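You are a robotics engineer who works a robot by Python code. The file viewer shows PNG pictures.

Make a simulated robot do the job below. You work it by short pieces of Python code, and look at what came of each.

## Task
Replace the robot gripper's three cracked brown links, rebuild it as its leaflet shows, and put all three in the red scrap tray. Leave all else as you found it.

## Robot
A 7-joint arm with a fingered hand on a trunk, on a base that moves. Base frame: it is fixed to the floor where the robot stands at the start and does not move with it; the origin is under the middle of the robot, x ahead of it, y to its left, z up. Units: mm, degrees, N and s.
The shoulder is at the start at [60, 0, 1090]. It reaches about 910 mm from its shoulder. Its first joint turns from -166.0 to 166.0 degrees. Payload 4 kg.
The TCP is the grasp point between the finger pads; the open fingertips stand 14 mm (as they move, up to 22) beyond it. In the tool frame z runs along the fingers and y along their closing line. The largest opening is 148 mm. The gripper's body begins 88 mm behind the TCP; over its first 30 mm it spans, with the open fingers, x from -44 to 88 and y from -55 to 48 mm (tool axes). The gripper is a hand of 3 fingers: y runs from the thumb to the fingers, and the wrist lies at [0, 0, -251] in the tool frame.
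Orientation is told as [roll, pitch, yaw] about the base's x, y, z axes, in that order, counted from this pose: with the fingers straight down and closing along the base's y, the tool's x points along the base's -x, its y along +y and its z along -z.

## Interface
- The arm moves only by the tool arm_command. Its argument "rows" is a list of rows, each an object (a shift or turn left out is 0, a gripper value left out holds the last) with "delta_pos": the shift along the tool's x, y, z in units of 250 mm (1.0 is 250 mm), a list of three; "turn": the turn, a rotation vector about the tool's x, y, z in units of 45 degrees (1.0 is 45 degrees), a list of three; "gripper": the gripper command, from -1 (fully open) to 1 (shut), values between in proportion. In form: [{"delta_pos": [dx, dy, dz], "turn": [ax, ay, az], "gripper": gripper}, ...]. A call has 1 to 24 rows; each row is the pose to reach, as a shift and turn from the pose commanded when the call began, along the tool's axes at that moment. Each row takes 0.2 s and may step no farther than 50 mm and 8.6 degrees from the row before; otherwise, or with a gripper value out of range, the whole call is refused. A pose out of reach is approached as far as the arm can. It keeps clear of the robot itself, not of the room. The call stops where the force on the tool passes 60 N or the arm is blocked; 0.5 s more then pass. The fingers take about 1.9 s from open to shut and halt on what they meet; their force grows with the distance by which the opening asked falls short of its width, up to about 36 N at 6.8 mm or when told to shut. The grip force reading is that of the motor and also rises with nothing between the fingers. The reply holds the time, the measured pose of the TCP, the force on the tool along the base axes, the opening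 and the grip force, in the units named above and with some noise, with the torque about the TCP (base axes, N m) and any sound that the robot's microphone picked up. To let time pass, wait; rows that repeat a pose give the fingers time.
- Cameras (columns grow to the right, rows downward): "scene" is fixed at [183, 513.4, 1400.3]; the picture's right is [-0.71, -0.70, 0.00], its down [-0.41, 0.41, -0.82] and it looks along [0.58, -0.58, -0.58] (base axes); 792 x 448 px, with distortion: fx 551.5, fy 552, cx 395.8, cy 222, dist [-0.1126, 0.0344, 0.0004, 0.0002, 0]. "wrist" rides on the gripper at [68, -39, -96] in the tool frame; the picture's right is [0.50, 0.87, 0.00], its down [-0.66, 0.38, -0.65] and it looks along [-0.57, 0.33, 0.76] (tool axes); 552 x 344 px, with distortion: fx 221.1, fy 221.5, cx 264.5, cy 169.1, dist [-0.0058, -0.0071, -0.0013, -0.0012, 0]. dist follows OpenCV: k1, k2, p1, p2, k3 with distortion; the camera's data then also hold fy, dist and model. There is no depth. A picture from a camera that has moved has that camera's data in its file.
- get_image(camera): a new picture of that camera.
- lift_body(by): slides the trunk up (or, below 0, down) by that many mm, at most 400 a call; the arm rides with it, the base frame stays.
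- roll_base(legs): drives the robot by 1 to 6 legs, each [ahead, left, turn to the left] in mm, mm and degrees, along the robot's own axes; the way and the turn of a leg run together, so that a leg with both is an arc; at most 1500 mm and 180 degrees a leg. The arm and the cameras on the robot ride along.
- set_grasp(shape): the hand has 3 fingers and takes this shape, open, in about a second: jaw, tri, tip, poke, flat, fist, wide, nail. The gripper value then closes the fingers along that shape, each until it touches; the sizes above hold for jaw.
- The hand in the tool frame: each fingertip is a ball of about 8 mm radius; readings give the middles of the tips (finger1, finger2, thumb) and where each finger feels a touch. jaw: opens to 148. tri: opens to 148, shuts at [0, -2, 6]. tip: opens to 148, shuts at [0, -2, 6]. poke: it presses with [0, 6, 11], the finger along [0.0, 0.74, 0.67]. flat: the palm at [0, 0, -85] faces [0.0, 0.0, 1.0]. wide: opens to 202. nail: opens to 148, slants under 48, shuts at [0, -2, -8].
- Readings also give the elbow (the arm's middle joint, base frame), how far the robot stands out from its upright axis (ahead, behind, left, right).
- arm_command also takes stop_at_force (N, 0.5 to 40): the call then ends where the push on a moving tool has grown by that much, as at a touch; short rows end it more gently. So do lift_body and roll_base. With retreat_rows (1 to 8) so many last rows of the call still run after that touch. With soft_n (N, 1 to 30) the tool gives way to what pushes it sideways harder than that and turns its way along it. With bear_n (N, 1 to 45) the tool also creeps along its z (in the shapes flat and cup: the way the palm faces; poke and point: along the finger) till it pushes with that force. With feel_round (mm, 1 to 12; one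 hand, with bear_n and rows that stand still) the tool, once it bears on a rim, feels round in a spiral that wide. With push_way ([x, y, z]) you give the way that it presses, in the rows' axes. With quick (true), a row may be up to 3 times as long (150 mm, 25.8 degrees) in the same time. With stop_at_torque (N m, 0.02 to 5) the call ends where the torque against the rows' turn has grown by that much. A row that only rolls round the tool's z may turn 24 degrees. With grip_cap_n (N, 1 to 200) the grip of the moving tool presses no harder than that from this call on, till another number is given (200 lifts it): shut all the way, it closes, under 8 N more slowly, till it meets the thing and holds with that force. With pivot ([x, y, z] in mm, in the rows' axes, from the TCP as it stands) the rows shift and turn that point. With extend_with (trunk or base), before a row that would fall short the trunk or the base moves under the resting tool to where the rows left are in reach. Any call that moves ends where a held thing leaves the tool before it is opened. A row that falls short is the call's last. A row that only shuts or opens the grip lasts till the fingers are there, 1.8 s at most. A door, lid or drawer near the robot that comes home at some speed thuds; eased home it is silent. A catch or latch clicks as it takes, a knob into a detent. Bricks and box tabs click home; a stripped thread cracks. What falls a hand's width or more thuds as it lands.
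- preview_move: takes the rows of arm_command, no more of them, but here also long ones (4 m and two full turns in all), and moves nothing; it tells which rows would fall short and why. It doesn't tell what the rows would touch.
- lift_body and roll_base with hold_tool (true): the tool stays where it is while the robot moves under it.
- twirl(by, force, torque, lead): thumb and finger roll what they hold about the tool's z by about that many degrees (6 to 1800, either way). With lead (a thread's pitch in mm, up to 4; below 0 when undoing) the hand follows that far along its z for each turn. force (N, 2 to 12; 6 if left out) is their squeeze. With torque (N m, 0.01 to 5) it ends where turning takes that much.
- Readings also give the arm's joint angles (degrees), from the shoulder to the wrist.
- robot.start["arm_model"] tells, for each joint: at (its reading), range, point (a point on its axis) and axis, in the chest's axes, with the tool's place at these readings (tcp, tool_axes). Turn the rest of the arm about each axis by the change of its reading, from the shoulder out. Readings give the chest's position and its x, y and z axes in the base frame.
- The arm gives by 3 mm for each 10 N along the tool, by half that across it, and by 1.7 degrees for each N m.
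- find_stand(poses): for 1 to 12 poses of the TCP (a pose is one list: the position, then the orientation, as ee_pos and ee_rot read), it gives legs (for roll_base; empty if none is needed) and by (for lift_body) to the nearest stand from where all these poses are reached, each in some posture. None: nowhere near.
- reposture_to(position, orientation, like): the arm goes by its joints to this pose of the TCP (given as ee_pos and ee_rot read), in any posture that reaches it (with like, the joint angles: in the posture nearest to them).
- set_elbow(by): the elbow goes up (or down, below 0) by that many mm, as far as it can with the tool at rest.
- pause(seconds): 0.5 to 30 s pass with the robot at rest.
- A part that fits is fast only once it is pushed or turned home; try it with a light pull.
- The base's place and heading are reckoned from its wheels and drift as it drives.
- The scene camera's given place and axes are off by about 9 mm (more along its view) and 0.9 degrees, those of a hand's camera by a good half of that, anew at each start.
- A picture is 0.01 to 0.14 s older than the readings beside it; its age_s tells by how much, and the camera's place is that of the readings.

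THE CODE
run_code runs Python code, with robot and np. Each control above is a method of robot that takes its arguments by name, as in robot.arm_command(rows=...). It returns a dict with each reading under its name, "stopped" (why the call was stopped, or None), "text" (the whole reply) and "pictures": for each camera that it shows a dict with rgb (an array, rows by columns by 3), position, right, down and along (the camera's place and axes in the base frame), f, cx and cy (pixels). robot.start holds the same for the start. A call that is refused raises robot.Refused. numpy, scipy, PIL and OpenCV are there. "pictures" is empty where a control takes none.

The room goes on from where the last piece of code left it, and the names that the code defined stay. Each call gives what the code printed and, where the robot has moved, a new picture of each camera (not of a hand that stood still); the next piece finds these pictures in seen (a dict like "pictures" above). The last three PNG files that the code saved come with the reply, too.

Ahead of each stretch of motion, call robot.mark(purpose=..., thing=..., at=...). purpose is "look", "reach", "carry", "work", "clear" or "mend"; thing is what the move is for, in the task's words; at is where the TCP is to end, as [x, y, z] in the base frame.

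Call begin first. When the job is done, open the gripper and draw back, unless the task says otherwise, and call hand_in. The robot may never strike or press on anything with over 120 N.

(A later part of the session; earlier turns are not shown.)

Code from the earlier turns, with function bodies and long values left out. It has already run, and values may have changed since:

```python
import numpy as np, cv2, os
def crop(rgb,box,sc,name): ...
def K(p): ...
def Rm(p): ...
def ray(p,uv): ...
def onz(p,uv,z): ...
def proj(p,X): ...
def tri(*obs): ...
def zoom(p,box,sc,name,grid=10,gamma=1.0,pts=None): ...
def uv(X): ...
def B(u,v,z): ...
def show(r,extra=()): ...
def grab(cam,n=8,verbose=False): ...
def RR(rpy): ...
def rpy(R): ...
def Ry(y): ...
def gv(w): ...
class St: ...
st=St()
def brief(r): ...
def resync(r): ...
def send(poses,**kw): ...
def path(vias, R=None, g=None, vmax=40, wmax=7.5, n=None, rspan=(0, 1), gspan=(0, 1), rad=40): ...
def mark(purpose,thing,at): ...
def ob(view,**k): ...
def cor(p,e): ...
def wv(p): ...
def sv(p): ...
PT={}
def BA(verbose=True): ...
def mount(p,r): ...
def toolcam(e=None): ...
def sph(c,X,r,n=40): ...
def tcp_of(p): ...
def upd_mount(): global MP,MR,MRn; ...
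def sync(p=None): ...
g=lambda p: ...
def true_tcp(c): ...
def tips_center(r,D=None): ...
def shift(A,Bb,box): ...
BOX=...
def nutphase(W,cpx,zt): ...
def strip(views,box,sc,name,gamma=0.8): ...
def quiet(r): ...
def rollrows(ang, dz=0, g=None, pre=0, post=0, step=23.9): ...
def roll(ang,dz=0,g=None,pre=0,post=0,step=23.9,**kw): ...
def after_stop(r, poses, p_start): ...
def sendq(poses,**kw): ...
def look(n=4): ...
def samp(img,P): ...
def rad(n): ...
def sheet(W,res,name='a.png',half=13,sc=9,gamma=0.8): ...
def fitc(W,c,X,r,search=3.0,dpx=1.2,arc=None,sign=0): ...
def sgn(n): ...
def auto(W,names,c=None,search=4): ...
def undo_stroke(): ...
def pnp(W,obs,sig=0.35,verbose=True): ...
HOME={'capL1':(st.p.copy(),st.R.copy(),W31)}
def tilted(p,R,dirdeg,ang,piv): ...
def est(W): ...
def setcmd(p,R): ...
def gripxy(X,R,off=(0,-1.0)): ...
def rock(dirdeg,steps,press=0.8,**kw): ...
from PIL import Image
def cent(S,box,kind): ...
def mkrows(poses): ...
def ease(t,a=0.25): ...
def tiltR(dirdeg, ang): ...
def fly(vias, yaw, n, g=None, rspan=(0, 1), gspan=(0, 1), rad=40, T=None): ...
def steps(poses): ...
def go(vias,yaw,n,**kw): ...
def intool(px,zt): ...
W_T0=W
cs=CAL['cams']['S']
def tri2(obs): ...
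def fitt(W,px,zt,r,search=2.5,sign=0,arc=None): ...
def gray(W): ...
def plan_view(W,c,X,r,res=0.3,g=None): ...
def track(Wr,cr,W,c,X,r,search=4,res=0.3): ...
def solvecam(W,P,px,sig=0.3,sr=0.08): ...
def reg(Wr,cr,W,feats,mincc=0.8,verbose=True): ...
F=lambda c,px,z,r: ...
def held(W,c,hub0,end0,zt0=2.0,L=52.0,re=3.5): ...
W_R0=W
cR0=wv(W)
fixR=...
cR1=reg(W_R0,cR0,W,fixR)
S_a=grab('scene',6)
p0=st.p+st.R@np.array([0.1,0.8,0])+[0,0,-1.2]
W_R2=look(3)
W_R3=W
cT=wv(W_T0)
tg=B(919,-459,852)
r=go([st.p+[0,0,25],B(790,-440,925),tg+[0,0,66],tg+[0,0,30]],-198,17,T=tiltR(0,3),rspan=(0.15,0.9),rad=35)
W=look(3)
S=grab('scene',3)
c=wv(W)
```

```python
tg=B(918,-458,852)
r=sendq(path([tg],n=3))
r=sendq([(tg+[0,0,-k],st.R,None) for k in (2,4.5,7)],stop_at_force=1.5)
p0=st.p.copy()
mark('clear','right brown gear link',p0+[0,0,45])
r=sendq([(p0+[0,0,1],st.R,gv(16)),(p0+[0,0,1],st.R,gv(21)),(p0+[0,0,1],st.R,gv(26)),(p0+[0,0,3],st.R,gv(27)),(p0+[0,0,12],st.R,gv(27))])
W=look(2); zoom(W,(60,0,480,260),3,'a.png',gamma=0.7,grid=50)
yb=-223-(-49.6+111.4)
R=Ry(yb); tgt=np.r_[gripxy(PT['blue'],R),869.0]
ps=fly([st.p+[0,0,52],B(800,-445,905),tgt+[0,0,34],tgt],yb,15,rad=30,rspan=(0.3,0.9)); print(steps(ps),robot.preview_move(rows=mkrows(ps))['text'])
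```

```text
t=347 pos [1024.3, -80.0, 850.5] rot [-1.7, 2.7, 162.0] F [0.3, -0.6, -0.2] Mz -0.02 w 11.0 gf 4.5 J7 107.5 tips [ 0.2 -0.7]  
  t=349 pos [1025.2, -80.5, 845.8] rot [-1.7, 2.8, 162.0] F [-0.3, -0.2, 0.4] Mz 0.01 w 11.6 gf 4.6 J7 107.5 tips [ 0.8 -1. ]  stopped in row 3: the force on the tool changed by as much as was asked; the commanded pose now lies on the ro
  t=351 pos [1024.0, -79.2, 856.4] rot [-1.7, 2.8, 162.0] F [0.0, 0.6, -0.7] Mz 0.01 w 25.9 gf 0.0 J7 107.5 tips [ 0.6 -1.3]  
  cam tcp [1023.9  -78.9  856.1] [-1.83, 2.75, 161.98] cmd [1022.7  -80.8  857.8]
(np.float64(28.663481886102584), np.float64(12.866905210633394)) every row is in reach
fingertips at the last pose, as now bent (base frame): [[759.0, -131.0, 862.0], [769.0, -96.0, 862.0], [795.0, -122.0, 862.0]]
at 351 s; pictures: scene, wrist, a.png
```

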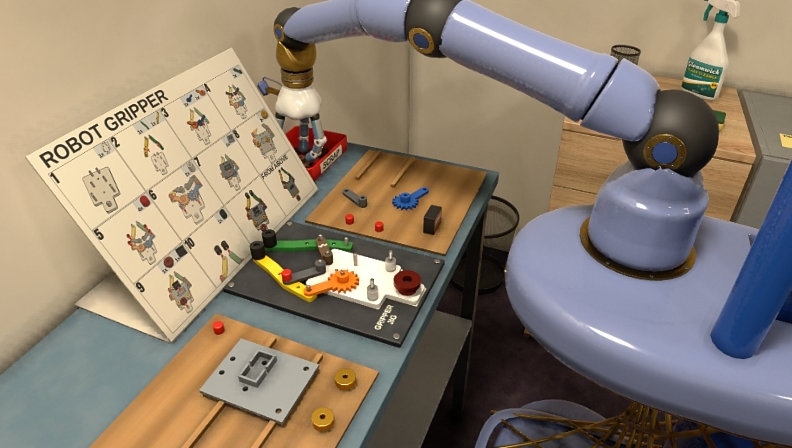

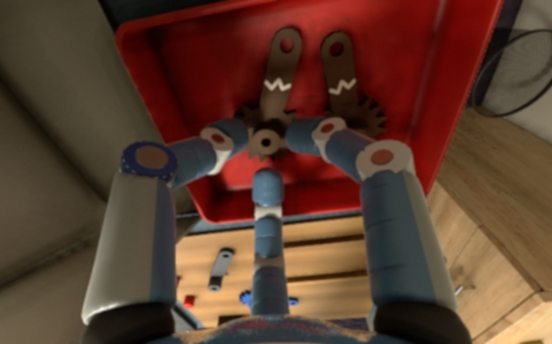

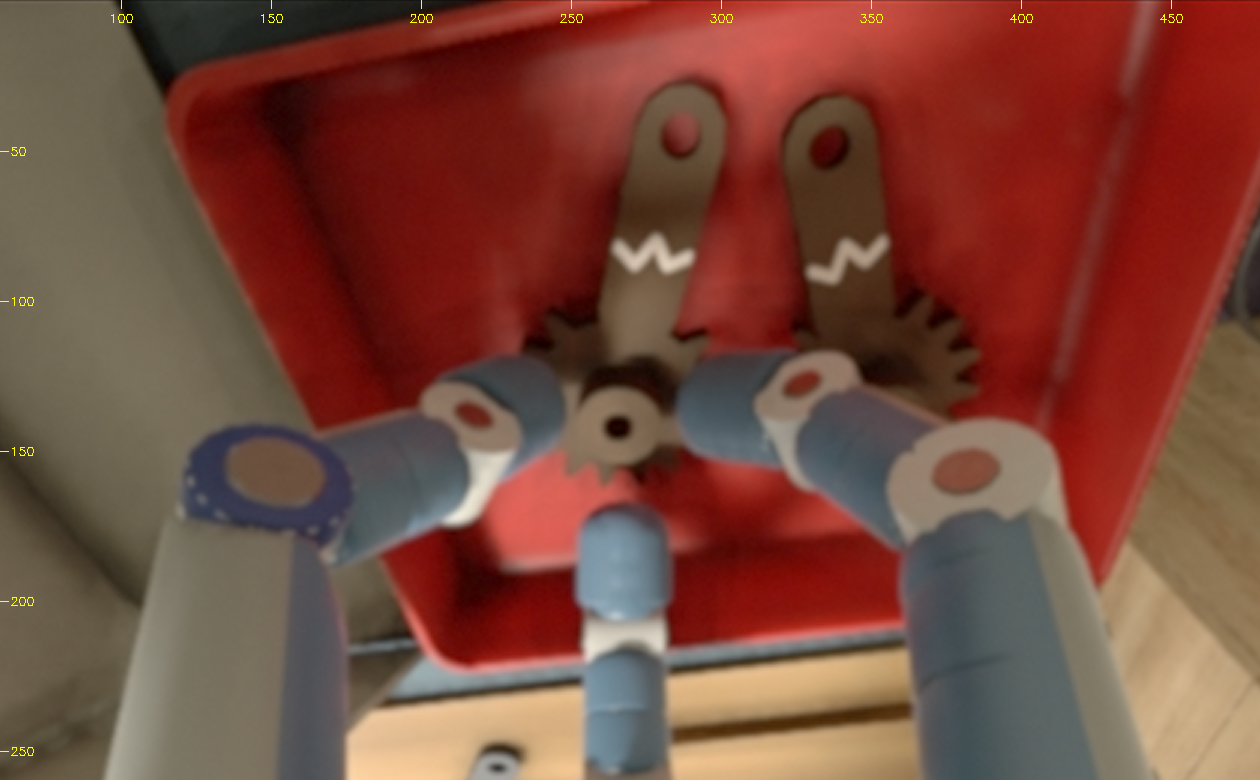

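```python
mark('reach','blue gear link',np.r_[tgt[:2],846])
r=sendq(ps,quick=True); st.yaw=yb
W=look(5); W_B0=W
c=wv(W)
zoom(W,(190,10,350,200),5,'a.png',gamma=0.7,grid=20,pts=proj(c,[PT['blue'],PT['blueE']]))
print(proj(c,[PT['blue'],PT['blueE']]),r["joints allow a turn about the tool's z of"])
```

```text
t=354 pos [774.5, -115.0, 868.4] rot [-0.6, 0.0, 75.3] F [0.8, -0.4, 0.1] Mz 0.0 w 26.0 gf 0.0 J7 163.1 tips [ 0.6 -1.3]  
  cam tcp [ 775.9 -114.7  869. ] [-0.55, 0.12, 75.25] cmd [ 771.3 -116.6  869. ]
[[274.2 132.7]
 [300.5  40.8]] [20.0, -360.0]
at 355 s; pictures: scene, wrist, a.png
```

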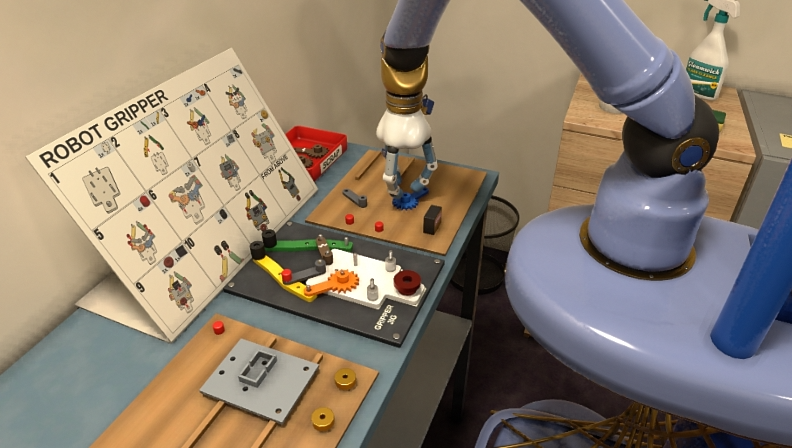

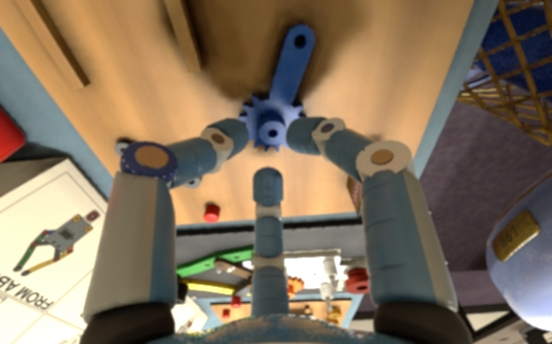

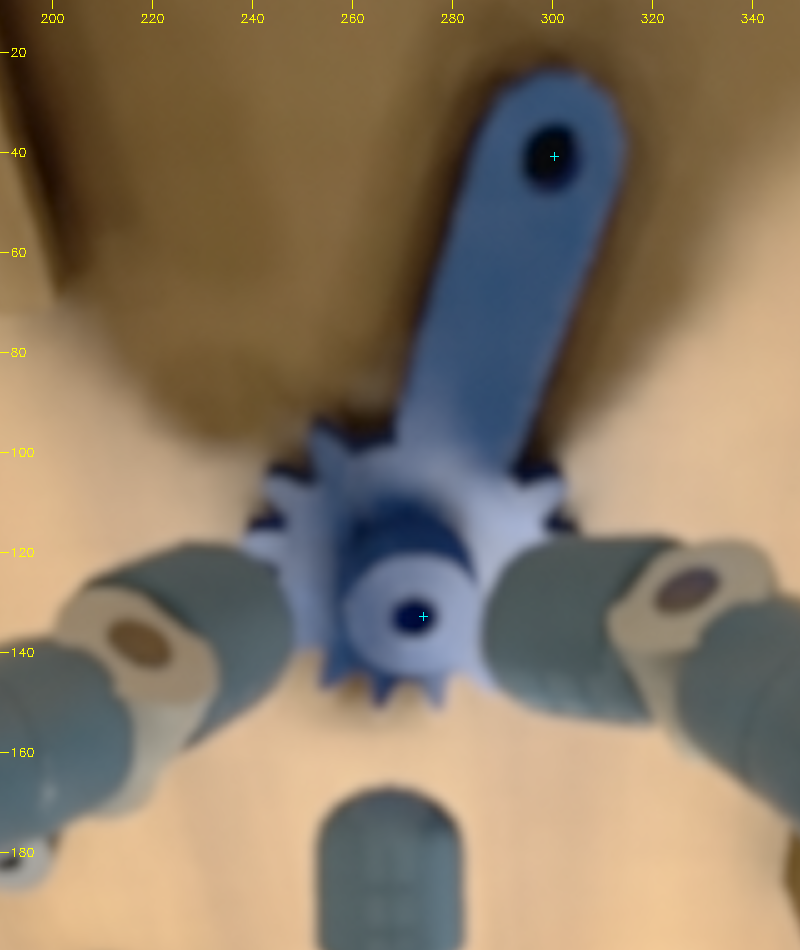

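```python
hb,eb,h,e=held(W,wv(W),(272.4,133),(299.7,41),zt0=23)
_,_,h0,e0=held(W_R3,wv(W_R3),(265.5,154),(292,54.5))
d=st.R@np.array([h[0]+0.3,h[1]+1.5,0]); d[2]=0
tgt=st.p+d+[0,0,-(h[2]-2.0)]
print(tgt-st.p)
r=sendq(path([tgt+[0,0,10],tgt],n=4,rad=8),stop_at_force=1.5)
W=look(3); W_B1=W
zoom(W,(190,10,350,200),5,'a.png',gamma=0.7,grid=20)
print(r.get('touch'))
```

```text
held px [272.4 133. ] [299.9  41.5] zt 21.7 hub [ 3.4  1.4 21.7] end [ 53.8 -11.3  34.3] dir -14.09
  held px [265.7 154.6] [291.6  54.5] zt 1.5 hub [-0.6 -1.5  1.5] end [ 49.3 -16.   14.1] dir -16.19
[ -3.7  -2.9 -19.7]
  t=356 pos [770.7, -117.7, 848.0] rot [-0.5, 0.0, 75.3] F [0.1, 0.6, -1.0] Mz -0.01 w 26.0 gf 0.1 J7 160.4 tips [ 0.6 -1.3]  
  cam tcp [ 770.3 -117.1  848.2] [-0.45, 0.15, 75.35] cmd [ 767.6 -119.4  849.3]
None
at 356 s; pictures: scene, wrist, a.png
```

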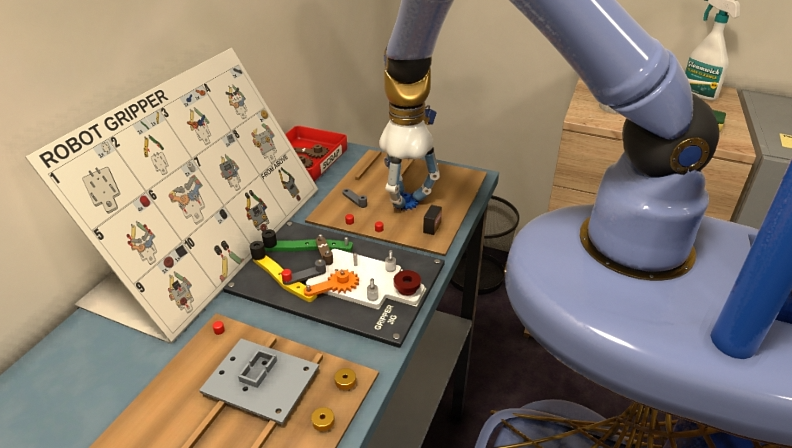

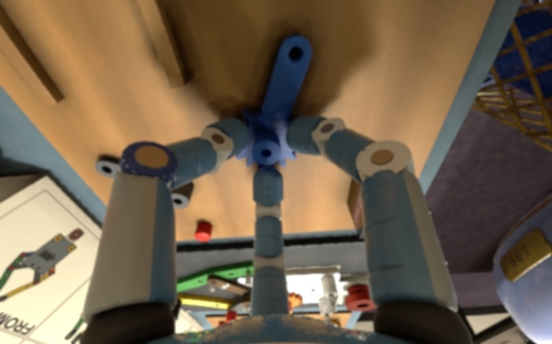

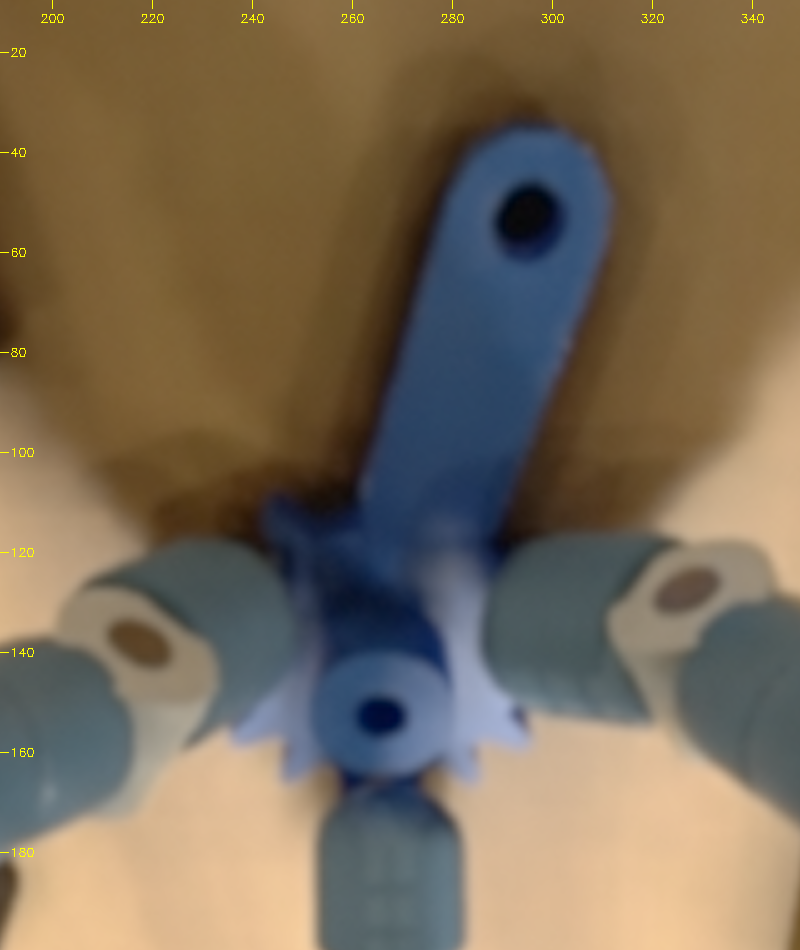

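```python
p0=st.p+[0,0,-0.4]
r=sendq([(p0,st.R,gv(22)),(p0,st.R,1.0),(p0,st.R,1.0)],grip_cap_n=4.5)
print(r['fingertips'],r.get('touch'))
W=look(3); hb,eb,h,e=held(W,wv(W),(266,153.5),(295.5,54))
zoom(W,(190,10,350,200),5,'b.png',gamma=0.7,grid=20)
da=np.degrees(np.arctan2(*(e-h)[1::-1]))+16.2; print(da)
assert abs(da)<6 and r['gripper_width']>8
above=HOME['GR'][0]+[0,0,32]
mark('carry','blue gear link',HOME['GR'][0])
r=go([st.p+[0,0,62],above+[0,0,18],above],-223+da,14,rad=25,rspan=(0.18,0.9))
W=look(6); W_B3=W
ims=[]
for WW in (W_R3,W):
    zoom(WW,(170,0,350,190),4,'t.png',gamma=0.7,grid=20); ims.append(np.array(Image.open('t.png')))
Image.fromarray(np.hstack(ims)).save('a.png')
```

```text
t=357 pos [770.7, -118.0, 848.3] rot [-0.6, 0.0, 75.3] F [0.04, 0.07, 0.82] Mz -0.01 w 13.3 gf 2.9 J7 160.4 tips [-0.8 -0.2]  
[[12.0, 7.9, 6.4], [-13.7, 7.8, 6.0], [-0.2, -15.3, 6.0]] [[6.7, 2.5, 5.7], [-7.8, 4.9, 6.8], [-0.1, -9.2, 5.8]]
  cam tcp [ 770.3 -117.3  848.5] [-0.51, 0.14, 75.34] cmd [ 767.6 -119.4  848.9]
  held px [265.7 154.2] [291.5  54.6] zt 2.1 hub [-0.8 -1.5  2.1] end [ 49.2 -16.   14.7] dir -16.2
-0.0004986708281116137
  steps 25.7 8.2
  t=360 pos [699.3, 74.5, 892.7] rot [0.1, 0.4, 137.0] F [-0.2, -0.2, -0.3] Mz 0.0 w 14.1 gf 2.9 J7 143.3 tips [-1.7 -0.7]  
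  cam tcp [699.8  75.  892.1] [0.11, 0.51, 137.07] cmd [695.9  72.  893.5]
at 360 s; pictures: scene, wrist, b.png, t.png, a.png
```

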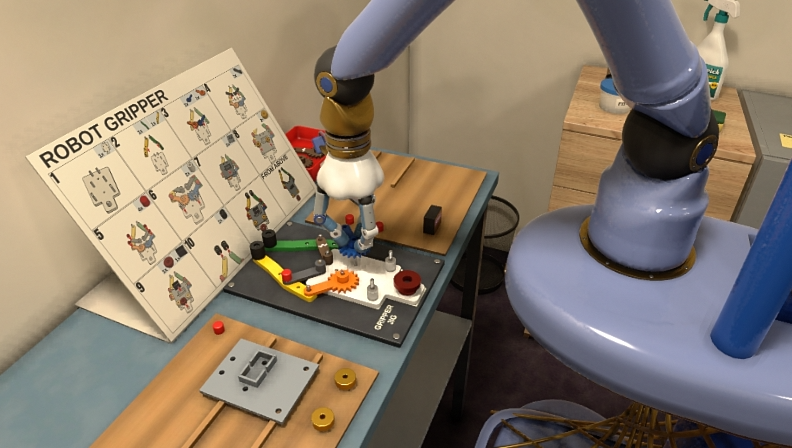

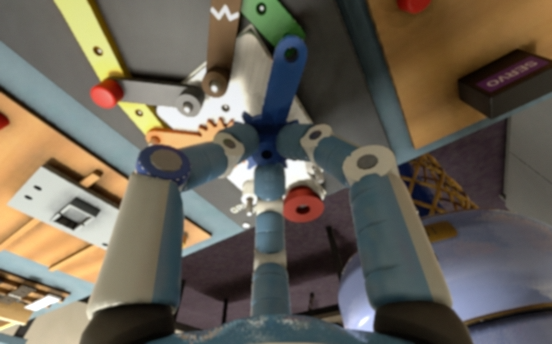

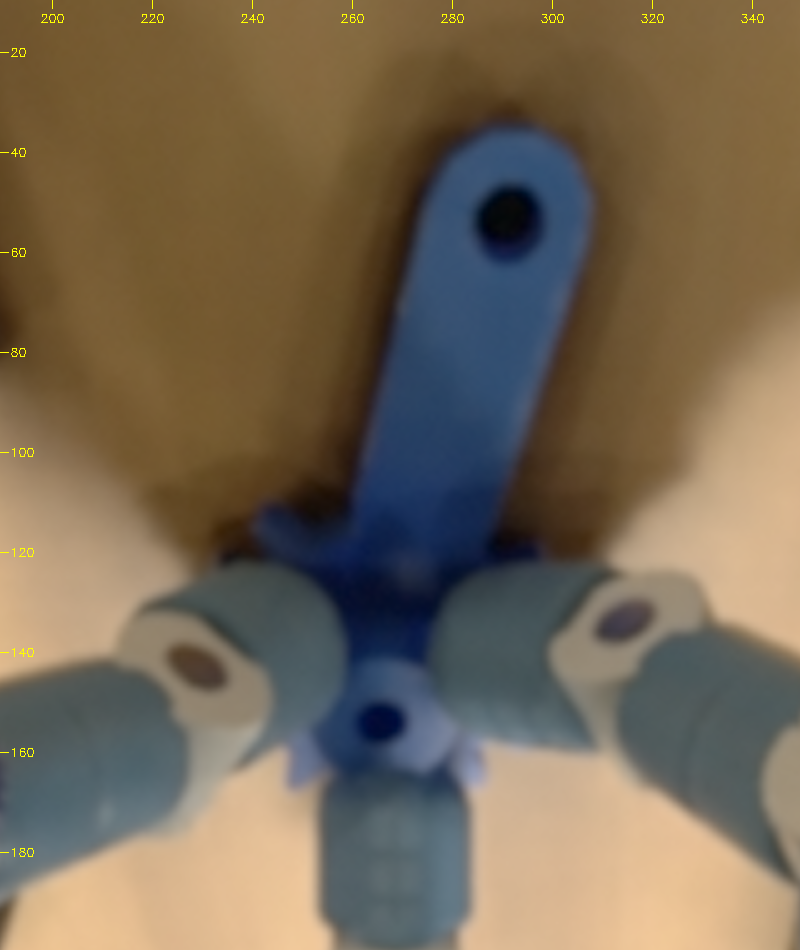

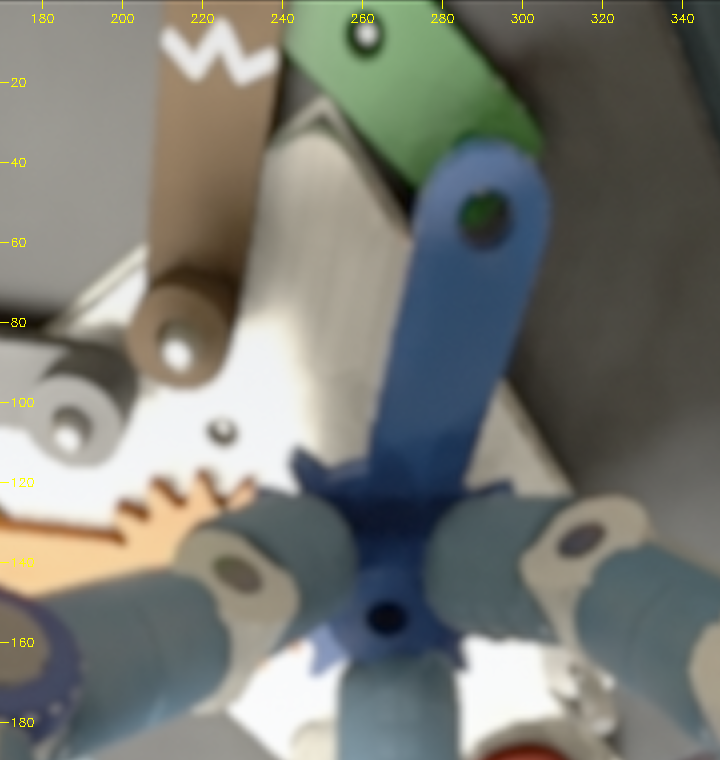

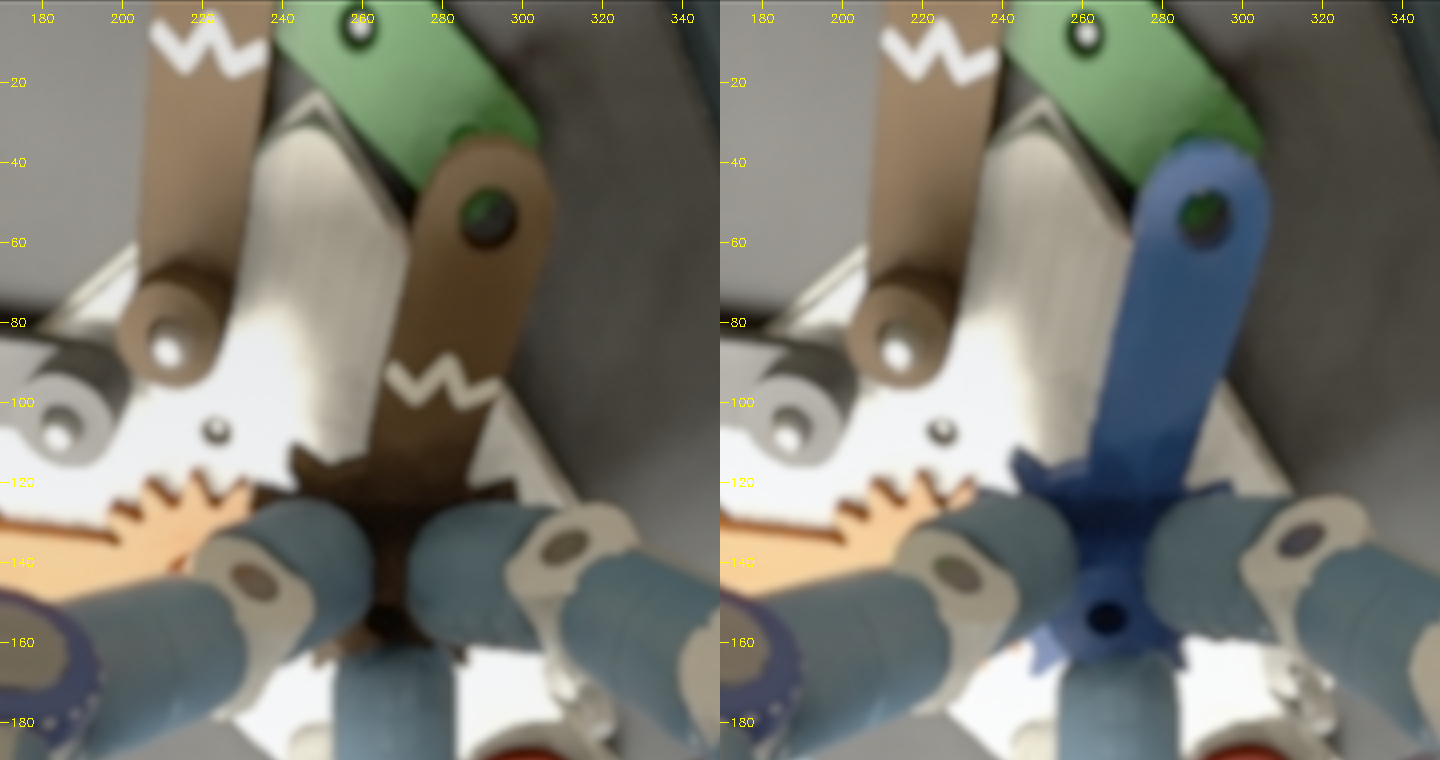

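```python
fixR.pop('capL2',None); fixR.pop('bcorner',None)
cR2=reg(W_R0,cR0,W_R2,fixR); cR3=reg(W_R0,cR0,W_R3,fixR); c=reg(W_R0,cR0,W,fixR)
print('gear pin',uv(onz(cR0,(270,139.3),860.5)),uv(onz(cR1,(267.6,155.7),860.5)))
print('finger pin',uv(onz(cR0,(293.5,50),853)),uv(onz(cR1,(295,56.3),853)))
hb0,eb0,_,_=held(W_R3,cR3,(265.5,154),(292,54.5)); print('old',uv(hb0),uv(eb0))
hb,eb,h,e=held(W,c,(266,154),(290.5,54)); print('new',uv(hb),uv(eb))
zoom(W_R2,(235,30,315,175),6,'a.png',gamma=0.5,pts=proj(cR2,[onz(cR1,(267.6,155.7),860.5),onz(cR1,(295,56.3),853)]))
```

```text
reg [('yh', 0.99, [0.1, -0.1]), ('yh2', 1.0, [-0.1, -0.1]), ('gh', 0.99, [-0.1, 0.2]), ('crack', 0.99, [0.1, -0.1]), ('corner', 0.98, [0.1, 0.0]), ('knob', 0.99, [-0.1, -0.0]), ('servo', 0.93, [0.1, 0.1]), ('hR', 0.97, [-0.2, -0.1])] tcp [699.35, 72.18, 859.83]
  reg [('yh', 1.0, [0.1, -0.0]), ('yh2', 0.99, [-0.1, 0.1]), ('gh', 0.83, [0.1, 0.0]), ('crack', 0.99, [0.0, -0.1]), ('corner', 0.99, [0.0, -0.3]), ('knob', 1.0, [0.1, 0.3]), ('servo', 0.98, [-0.2, 0.2]), ('hL', 0.99, [0.1, 0.1]), ('hR', 0.96, [-0.1, -0.1])] tcp [698.41, 73.09, 890.64]
  reg [('yh', 1.0, [0.1, -0.0]), ('yh2', 0.99, [-0.1, 0.1]), ('gh', 0.99, [0.2, -0.1]), ('crack', 1.0, [-0.0, -0.1]), ('corner', 1.0, [-0.0, -0.1]), ('knob', 0.98, [0.0, 0.2]), ('servo', 0.98, [-0.2, 0.1]), ('hL', 1.0, [0.0, 0.1]), ('hR', 0.97, [0.0, -0.1])] tcp [699.76, 73.92, 892.59]
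gear pin [ 676.9 -193.6  860.5] [ 676.9 -193.4  860.5]
finger pin [ 711.9 -233.1  853. ] [ 711.7 -233.2  853. ]
  held px [265.7 154.6] [291.6  54.5] zt 1.5 hub [-0.6 -1.5  1.5] end [ 49.3 -16.   14.1] dir -16.19
old [ 676.2 -192.7  870.6] [ 710.2 -232.1  870.9]
  held px [266.3 154.3] [290.9  54.9] zt 2.4 hub [-0.9 -1.   2.4] end [ 48.9 -16.   15. ] dir -16.83
new [ 677.1 -192.6  871.6] [ 711.6 -231.4  872. ]
at 360 s; pictures: a.png
```

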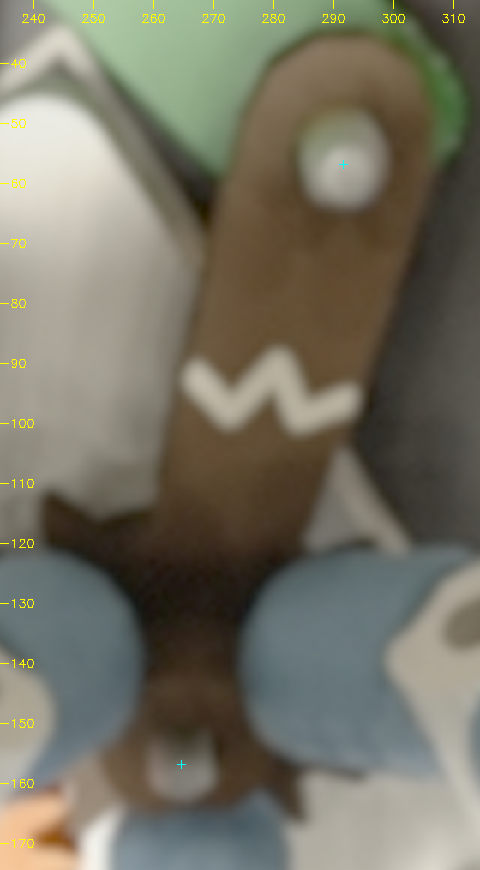

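```python
st.yaw-=0.4; R=Ry(st.yaw); p0=st.p+B(0,-0.8,0)
r=sendq([(p0+[0,0,-k],R,None) for k in (3,7,11,15.5)],stop_at_force=1.5)
W=look(5); c=reg(W_R0,cR0,W,fixR)
hb,eb,h,e=held(W,c,(266.3,154.3),(290.9,54.9)); print('hub bottom',uv(hb),'end bottom',uv(eb))
zoom(W,(190,10,350,200),5,'a.png',gamma=0.6,grid=20)
S=grab('scene',4); zoom(S,(290,220,410,300),8,'b.png',gamma=0.7)
```

```text
t=361 pos [698.5, 72.0, 876.0] rot [0.1, 0.4, 136.5] F [0.2, 1.1, 0.8] Mz 0.01 w 14.1 gf 3.1 J7 141.9 tips [-1.7 -0.7]  
  cam tcp [698.8  73.2 876. ] [0.12, 0.46, 136.4] cmd [696.2  71.3 878. ]
  reg [('yh', 1.0, [0.0, -0.0]), ('yh2', 1.0, [-0.1, 0.1]), ('gh', 0.99, [0.0, 0.0]), ('crack', 0.99, [-0.0, -0.1]), ('corner', 0.99, [0.0, -0.1]), ('knob', 0.99, [-0.0, 0.0]), ('servo', 0.98, [-0.0, 0.2]), ('hL', 1.0, [0.1, -0.0]), ('hR', 0.98, [0.0, -0.0])] tcp [699.58, 72.44, 876.29]
  held px [266.3 154.9] [293.9  56.4] zt 2.1 hub [-1.1 -0.9  2.1] end [ 49.1 -14.5  14.7] dir -15.19
hub bottom [ 676.1 -193.7  855.6] end bottom [ 709.2 -233.9  855.9]
at 361 s; pictures: scene, wrist, a.png, b.png
```

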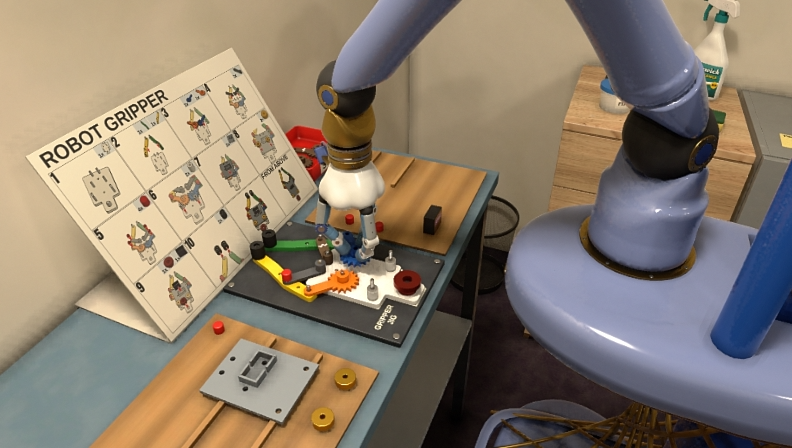

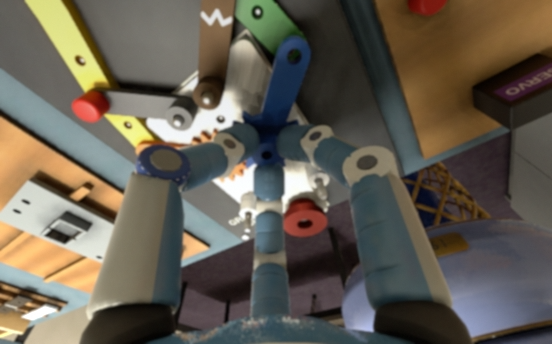

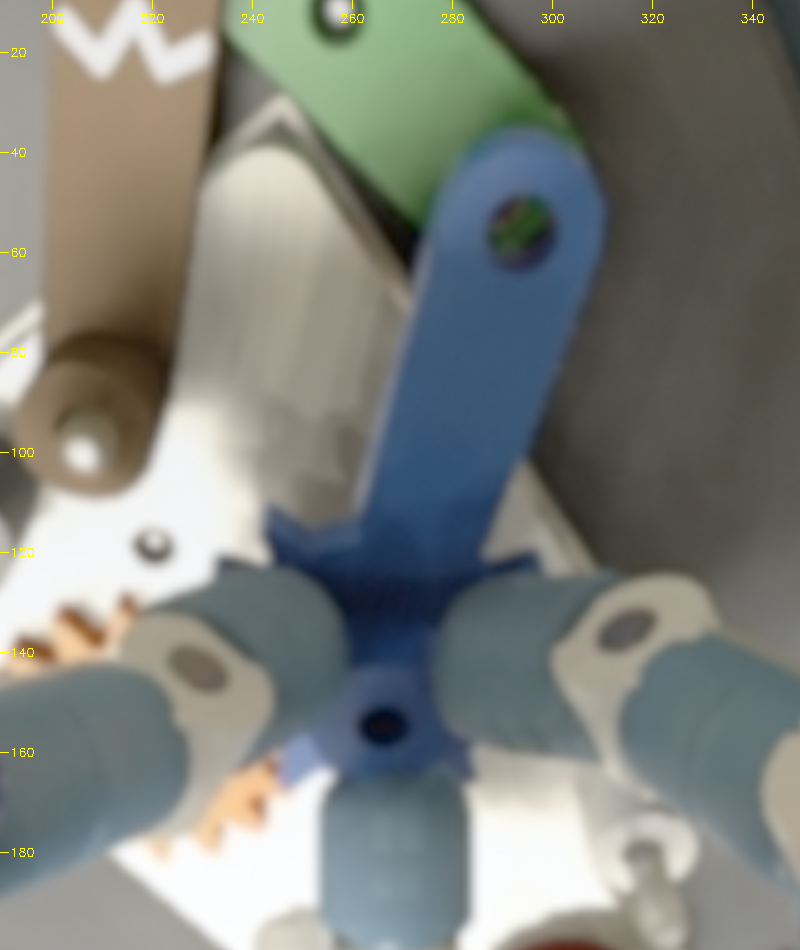

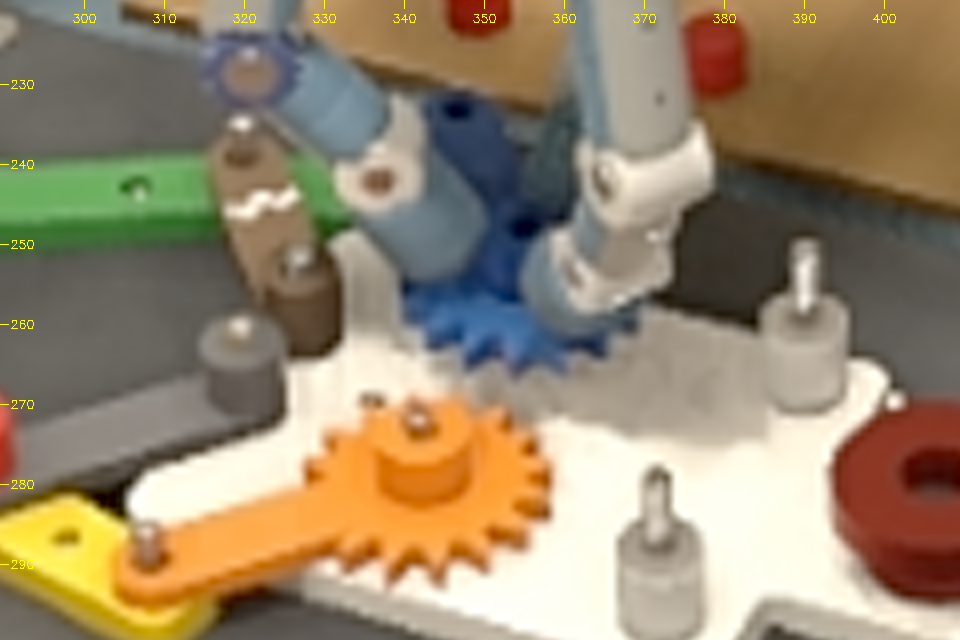

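```python
def about(p,R,yaw,off):
    # new TCP so that the point 'off' (tool xy) stays put
    o=np.array([off[0],off[1],0.]); q=p+R@o-Ry(yaw)@o; q[2]=p[2]; return q
y=st.yaw+2.3; p0=about(st.p,st.R,y,h[:2])+B(0.7,0.4,0); st.yaw=y
r=sendq([(p0+[0,0,-k],Ry(y),None) for k in (0.5,1.5)],stop_at_force=1.5)
W=look(5); c=reg(W_R0,cR0,W,fixR)
hb,eb,h,e=held(W,c,(266.3,154.3),(292.5,55.5)); print('hub bottom',uv(hb),'end bottom',uv(eb))
zoom(W,(190,10,350,200),5,'a.png',gamma=0.6,grid=20)
```

```text
t=362 pos [698.8, 72.1, 873.8] rot [0.1, 0.5, 138.9] F [0.4, 0.7, 0.4] Mz -0.07 w 14.2 gf 2.9 J7 139.8 tips [-1.7 -0.7]  
  cam tcp [699.6  72.9 873.7] [0.03, 0.45, 138.78] cmd [696.8  71.9 876.5]
  reg [('yh', 1.0, [0.1, -0.1]), ('yh2', 0.99, [-0.0, 0.0]), ('gh', 0.99, [-0.0, 0.0]), ('crack', 0.99, [-0.1, -0.1]), ('corner', 0.99, [0.0, 0.0]), ('knob', 0.99, [0.1, 0.3]), ('servo', 0.97, [-0.0, 0.2]), ('hL', 1.0, [0.0, -0.1]), ('hR', 0.97, [0.1, -0.1])] tcp [699.85, 72.51, 874.8]
  held px [266.3 154.8] [292.9  55.2] zt 1.6 hub [-0.7 -1.1  1.6] end [ 49.4 -15.3  14.2] dir -15.87
hub bottom [ 676.8 -194.   854.6] end bottom [ 711.9 -232.4  855. ]
at 362 s; pictures: scene, wrist, a.png
```

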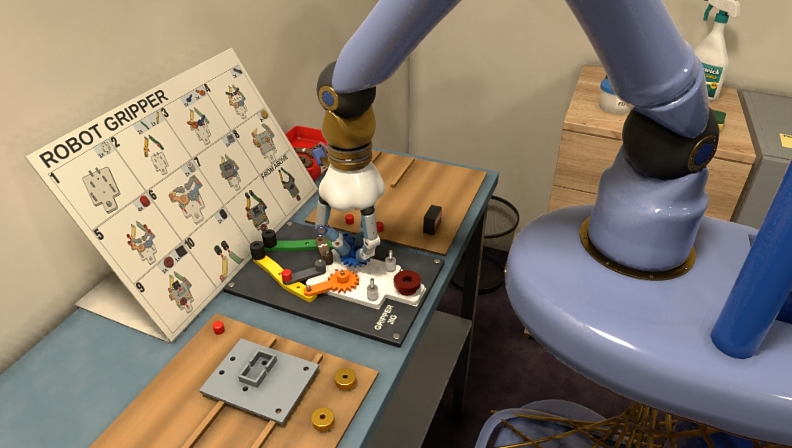

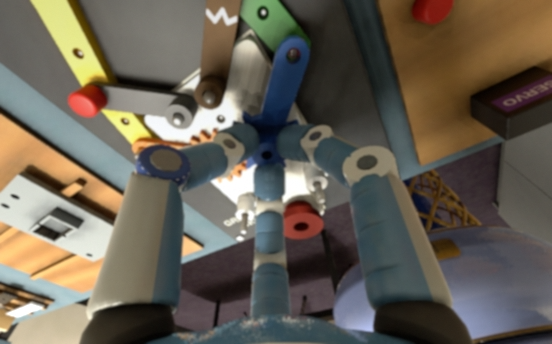

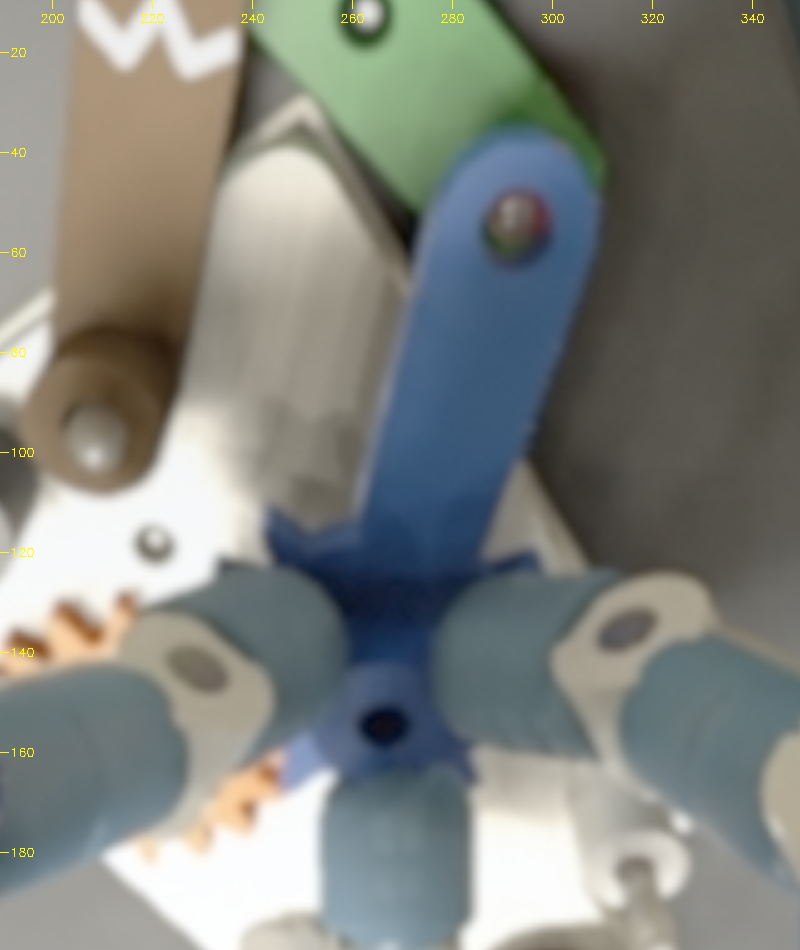

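```python
p1=st.p.copy()
mark('work','blue gear link',p1+[0,0,-16])
r=sendq([(p1+[0,0,-k],st.R,None) for k in (3,6,9,12,14.5,16.5,18)],stop_at_force=5)
print(r['fingertips'],r.get('touch'))
W=look(5); c=reg(W_R0,cR0,W,fixR)
zoom(W,(190,10,350,200),5,'a.png',gamma=0.6,grid=20)
S=grab('scene',4); zoom(S,(290,220,410,300),8,'b.png',gamma=0.7)
```

```text
t=364 pos [700.1, 72.1, 859.1] rot [0.1, 0.5, 138.8] F [-0.5, -0.3, 1.5] Mz 0.01 w 15.3 gf 4.0 J7 138.4 tips [-0.7 -0.4]  stopped in row 7: the force on the tool changed by as much as was asked; the commanded pose now lies on the ro
[[11.4, 7.7, 4.7], [-12.2, 8.4, 4.6], [0.0, -14.9, 4.7]] [[7.1, 3.4, 4.8], [-8.2, 4.4, 5.6], [0.2, -8.5, 5.4]]
  cam tcp [699.2  72.6 860.1] [0.0, 0.42, 138.72] cmd [696.8  71.9 859.1]
  reg [('yh', 0.99, [0.2, -0.1]), ('yh2', 1.0, [-0.1, -0.1]), ('gh', 0.99, [-0.2, -0.0]), ('crack', 0.99, [-0.2, -0.2]), ('corner', 0.98, [0.2, 0.2]), ('knob', 0.99, [-0.1, -0.2]), ('servo', 0.94, [0.1, 0.3]), ('hL', 0.88, [0.0, 0.5]), ('hR', 0.96, [0.0, -0.1])] tcp [700.83, 72.24, 860.11]
at 364 s; pictures: scene, wrist, a.png, b.png
```

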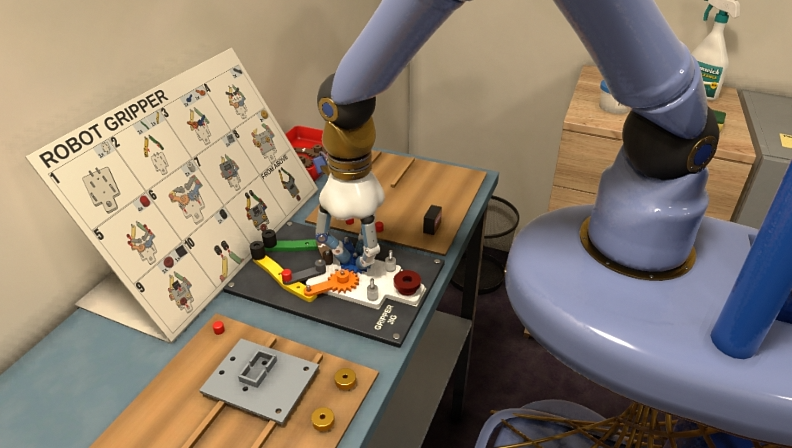

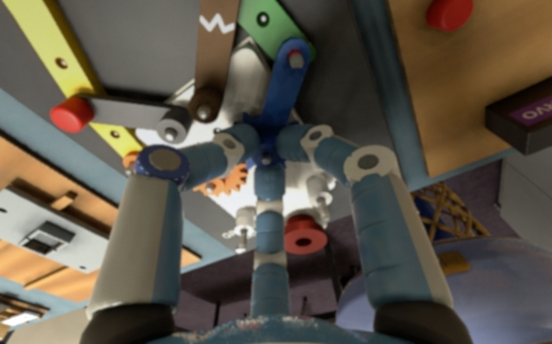

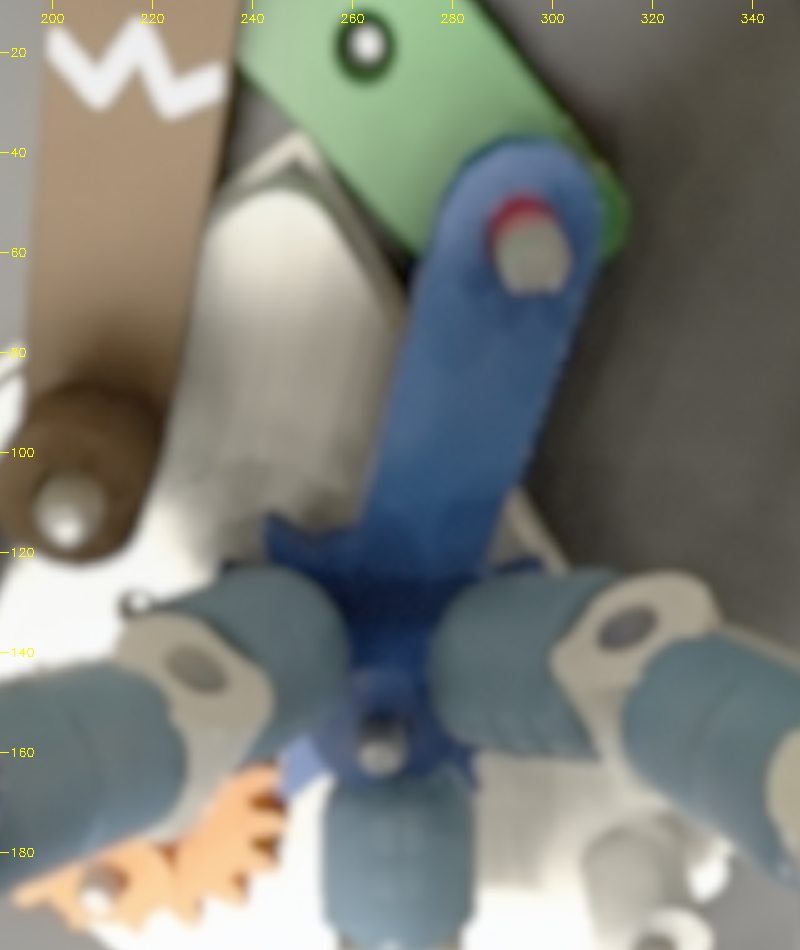

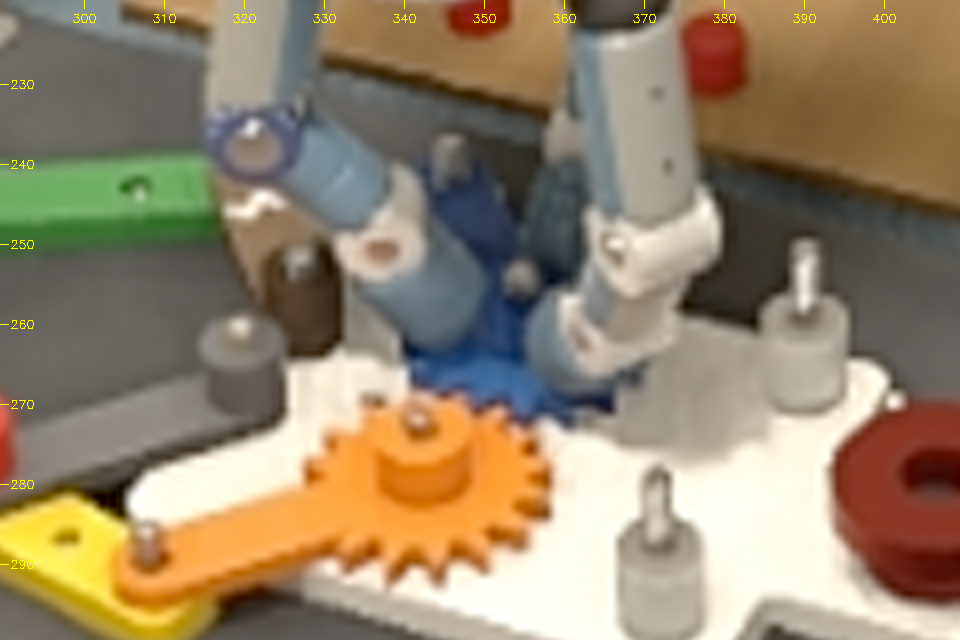

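```python
st.p[2]=862.0   # the hand gave way after the stop; keep the command in step with it
p0=st.p.copy()
mark('clear','blue gear link',p0+[0,0,24])
r=sendq([(p0+[0,0,0.5],st.R,gv(20)),(p0+[0,0,1],st.R,gv(24)),(p0+[0,0,4],st.R,gv(24))])
hRp=onz(cR0,(214.5,98.5),860.5); GRp=onz(cR0,(270,139.3),860.5)
tgt=p0+np.r_[(hRp-GRp)[:2],0]+[0,0,22]
mark('reach','brown plain link',np.r_[tgt[:2],859])
r=go([p0+[0,0,26],tgt],-220,6,rad=12)
W=look(6); W_P0=W; S=grab('scene',4)
zoom(W,(60,0,552,280),3,'a.png',gamma=0.8,grid=20); zoom(S,(290,220,410,300),8,'b.png',gamma=0.7)
```

```text
t=366 pos [699.4, 72.6, 862.8] rot [0.1, 0.4, 138.8] F [0.1, -0.6, 0.2] Mz 0.02 w 24.1 gf 0.0 J7 138.7 tips [0.2 0. ]  
  steps 13.4 0.2
  t=367 pos [735.9, 97.3, 882.1] rot [0.1, 0.3, 139.8] F [0.5, 0.7, -0.3] Mz -0.01 w 24.1 gf 0.0 J7 140.7 tips [0.2 0. ]  
  cam tcp [735.1  98.6 879.8] [0.04, 0.52, 139.79] cmd [731.4  97.  884. ]
at 367 s; pictures: scene, wrist, a.png, b.png
```

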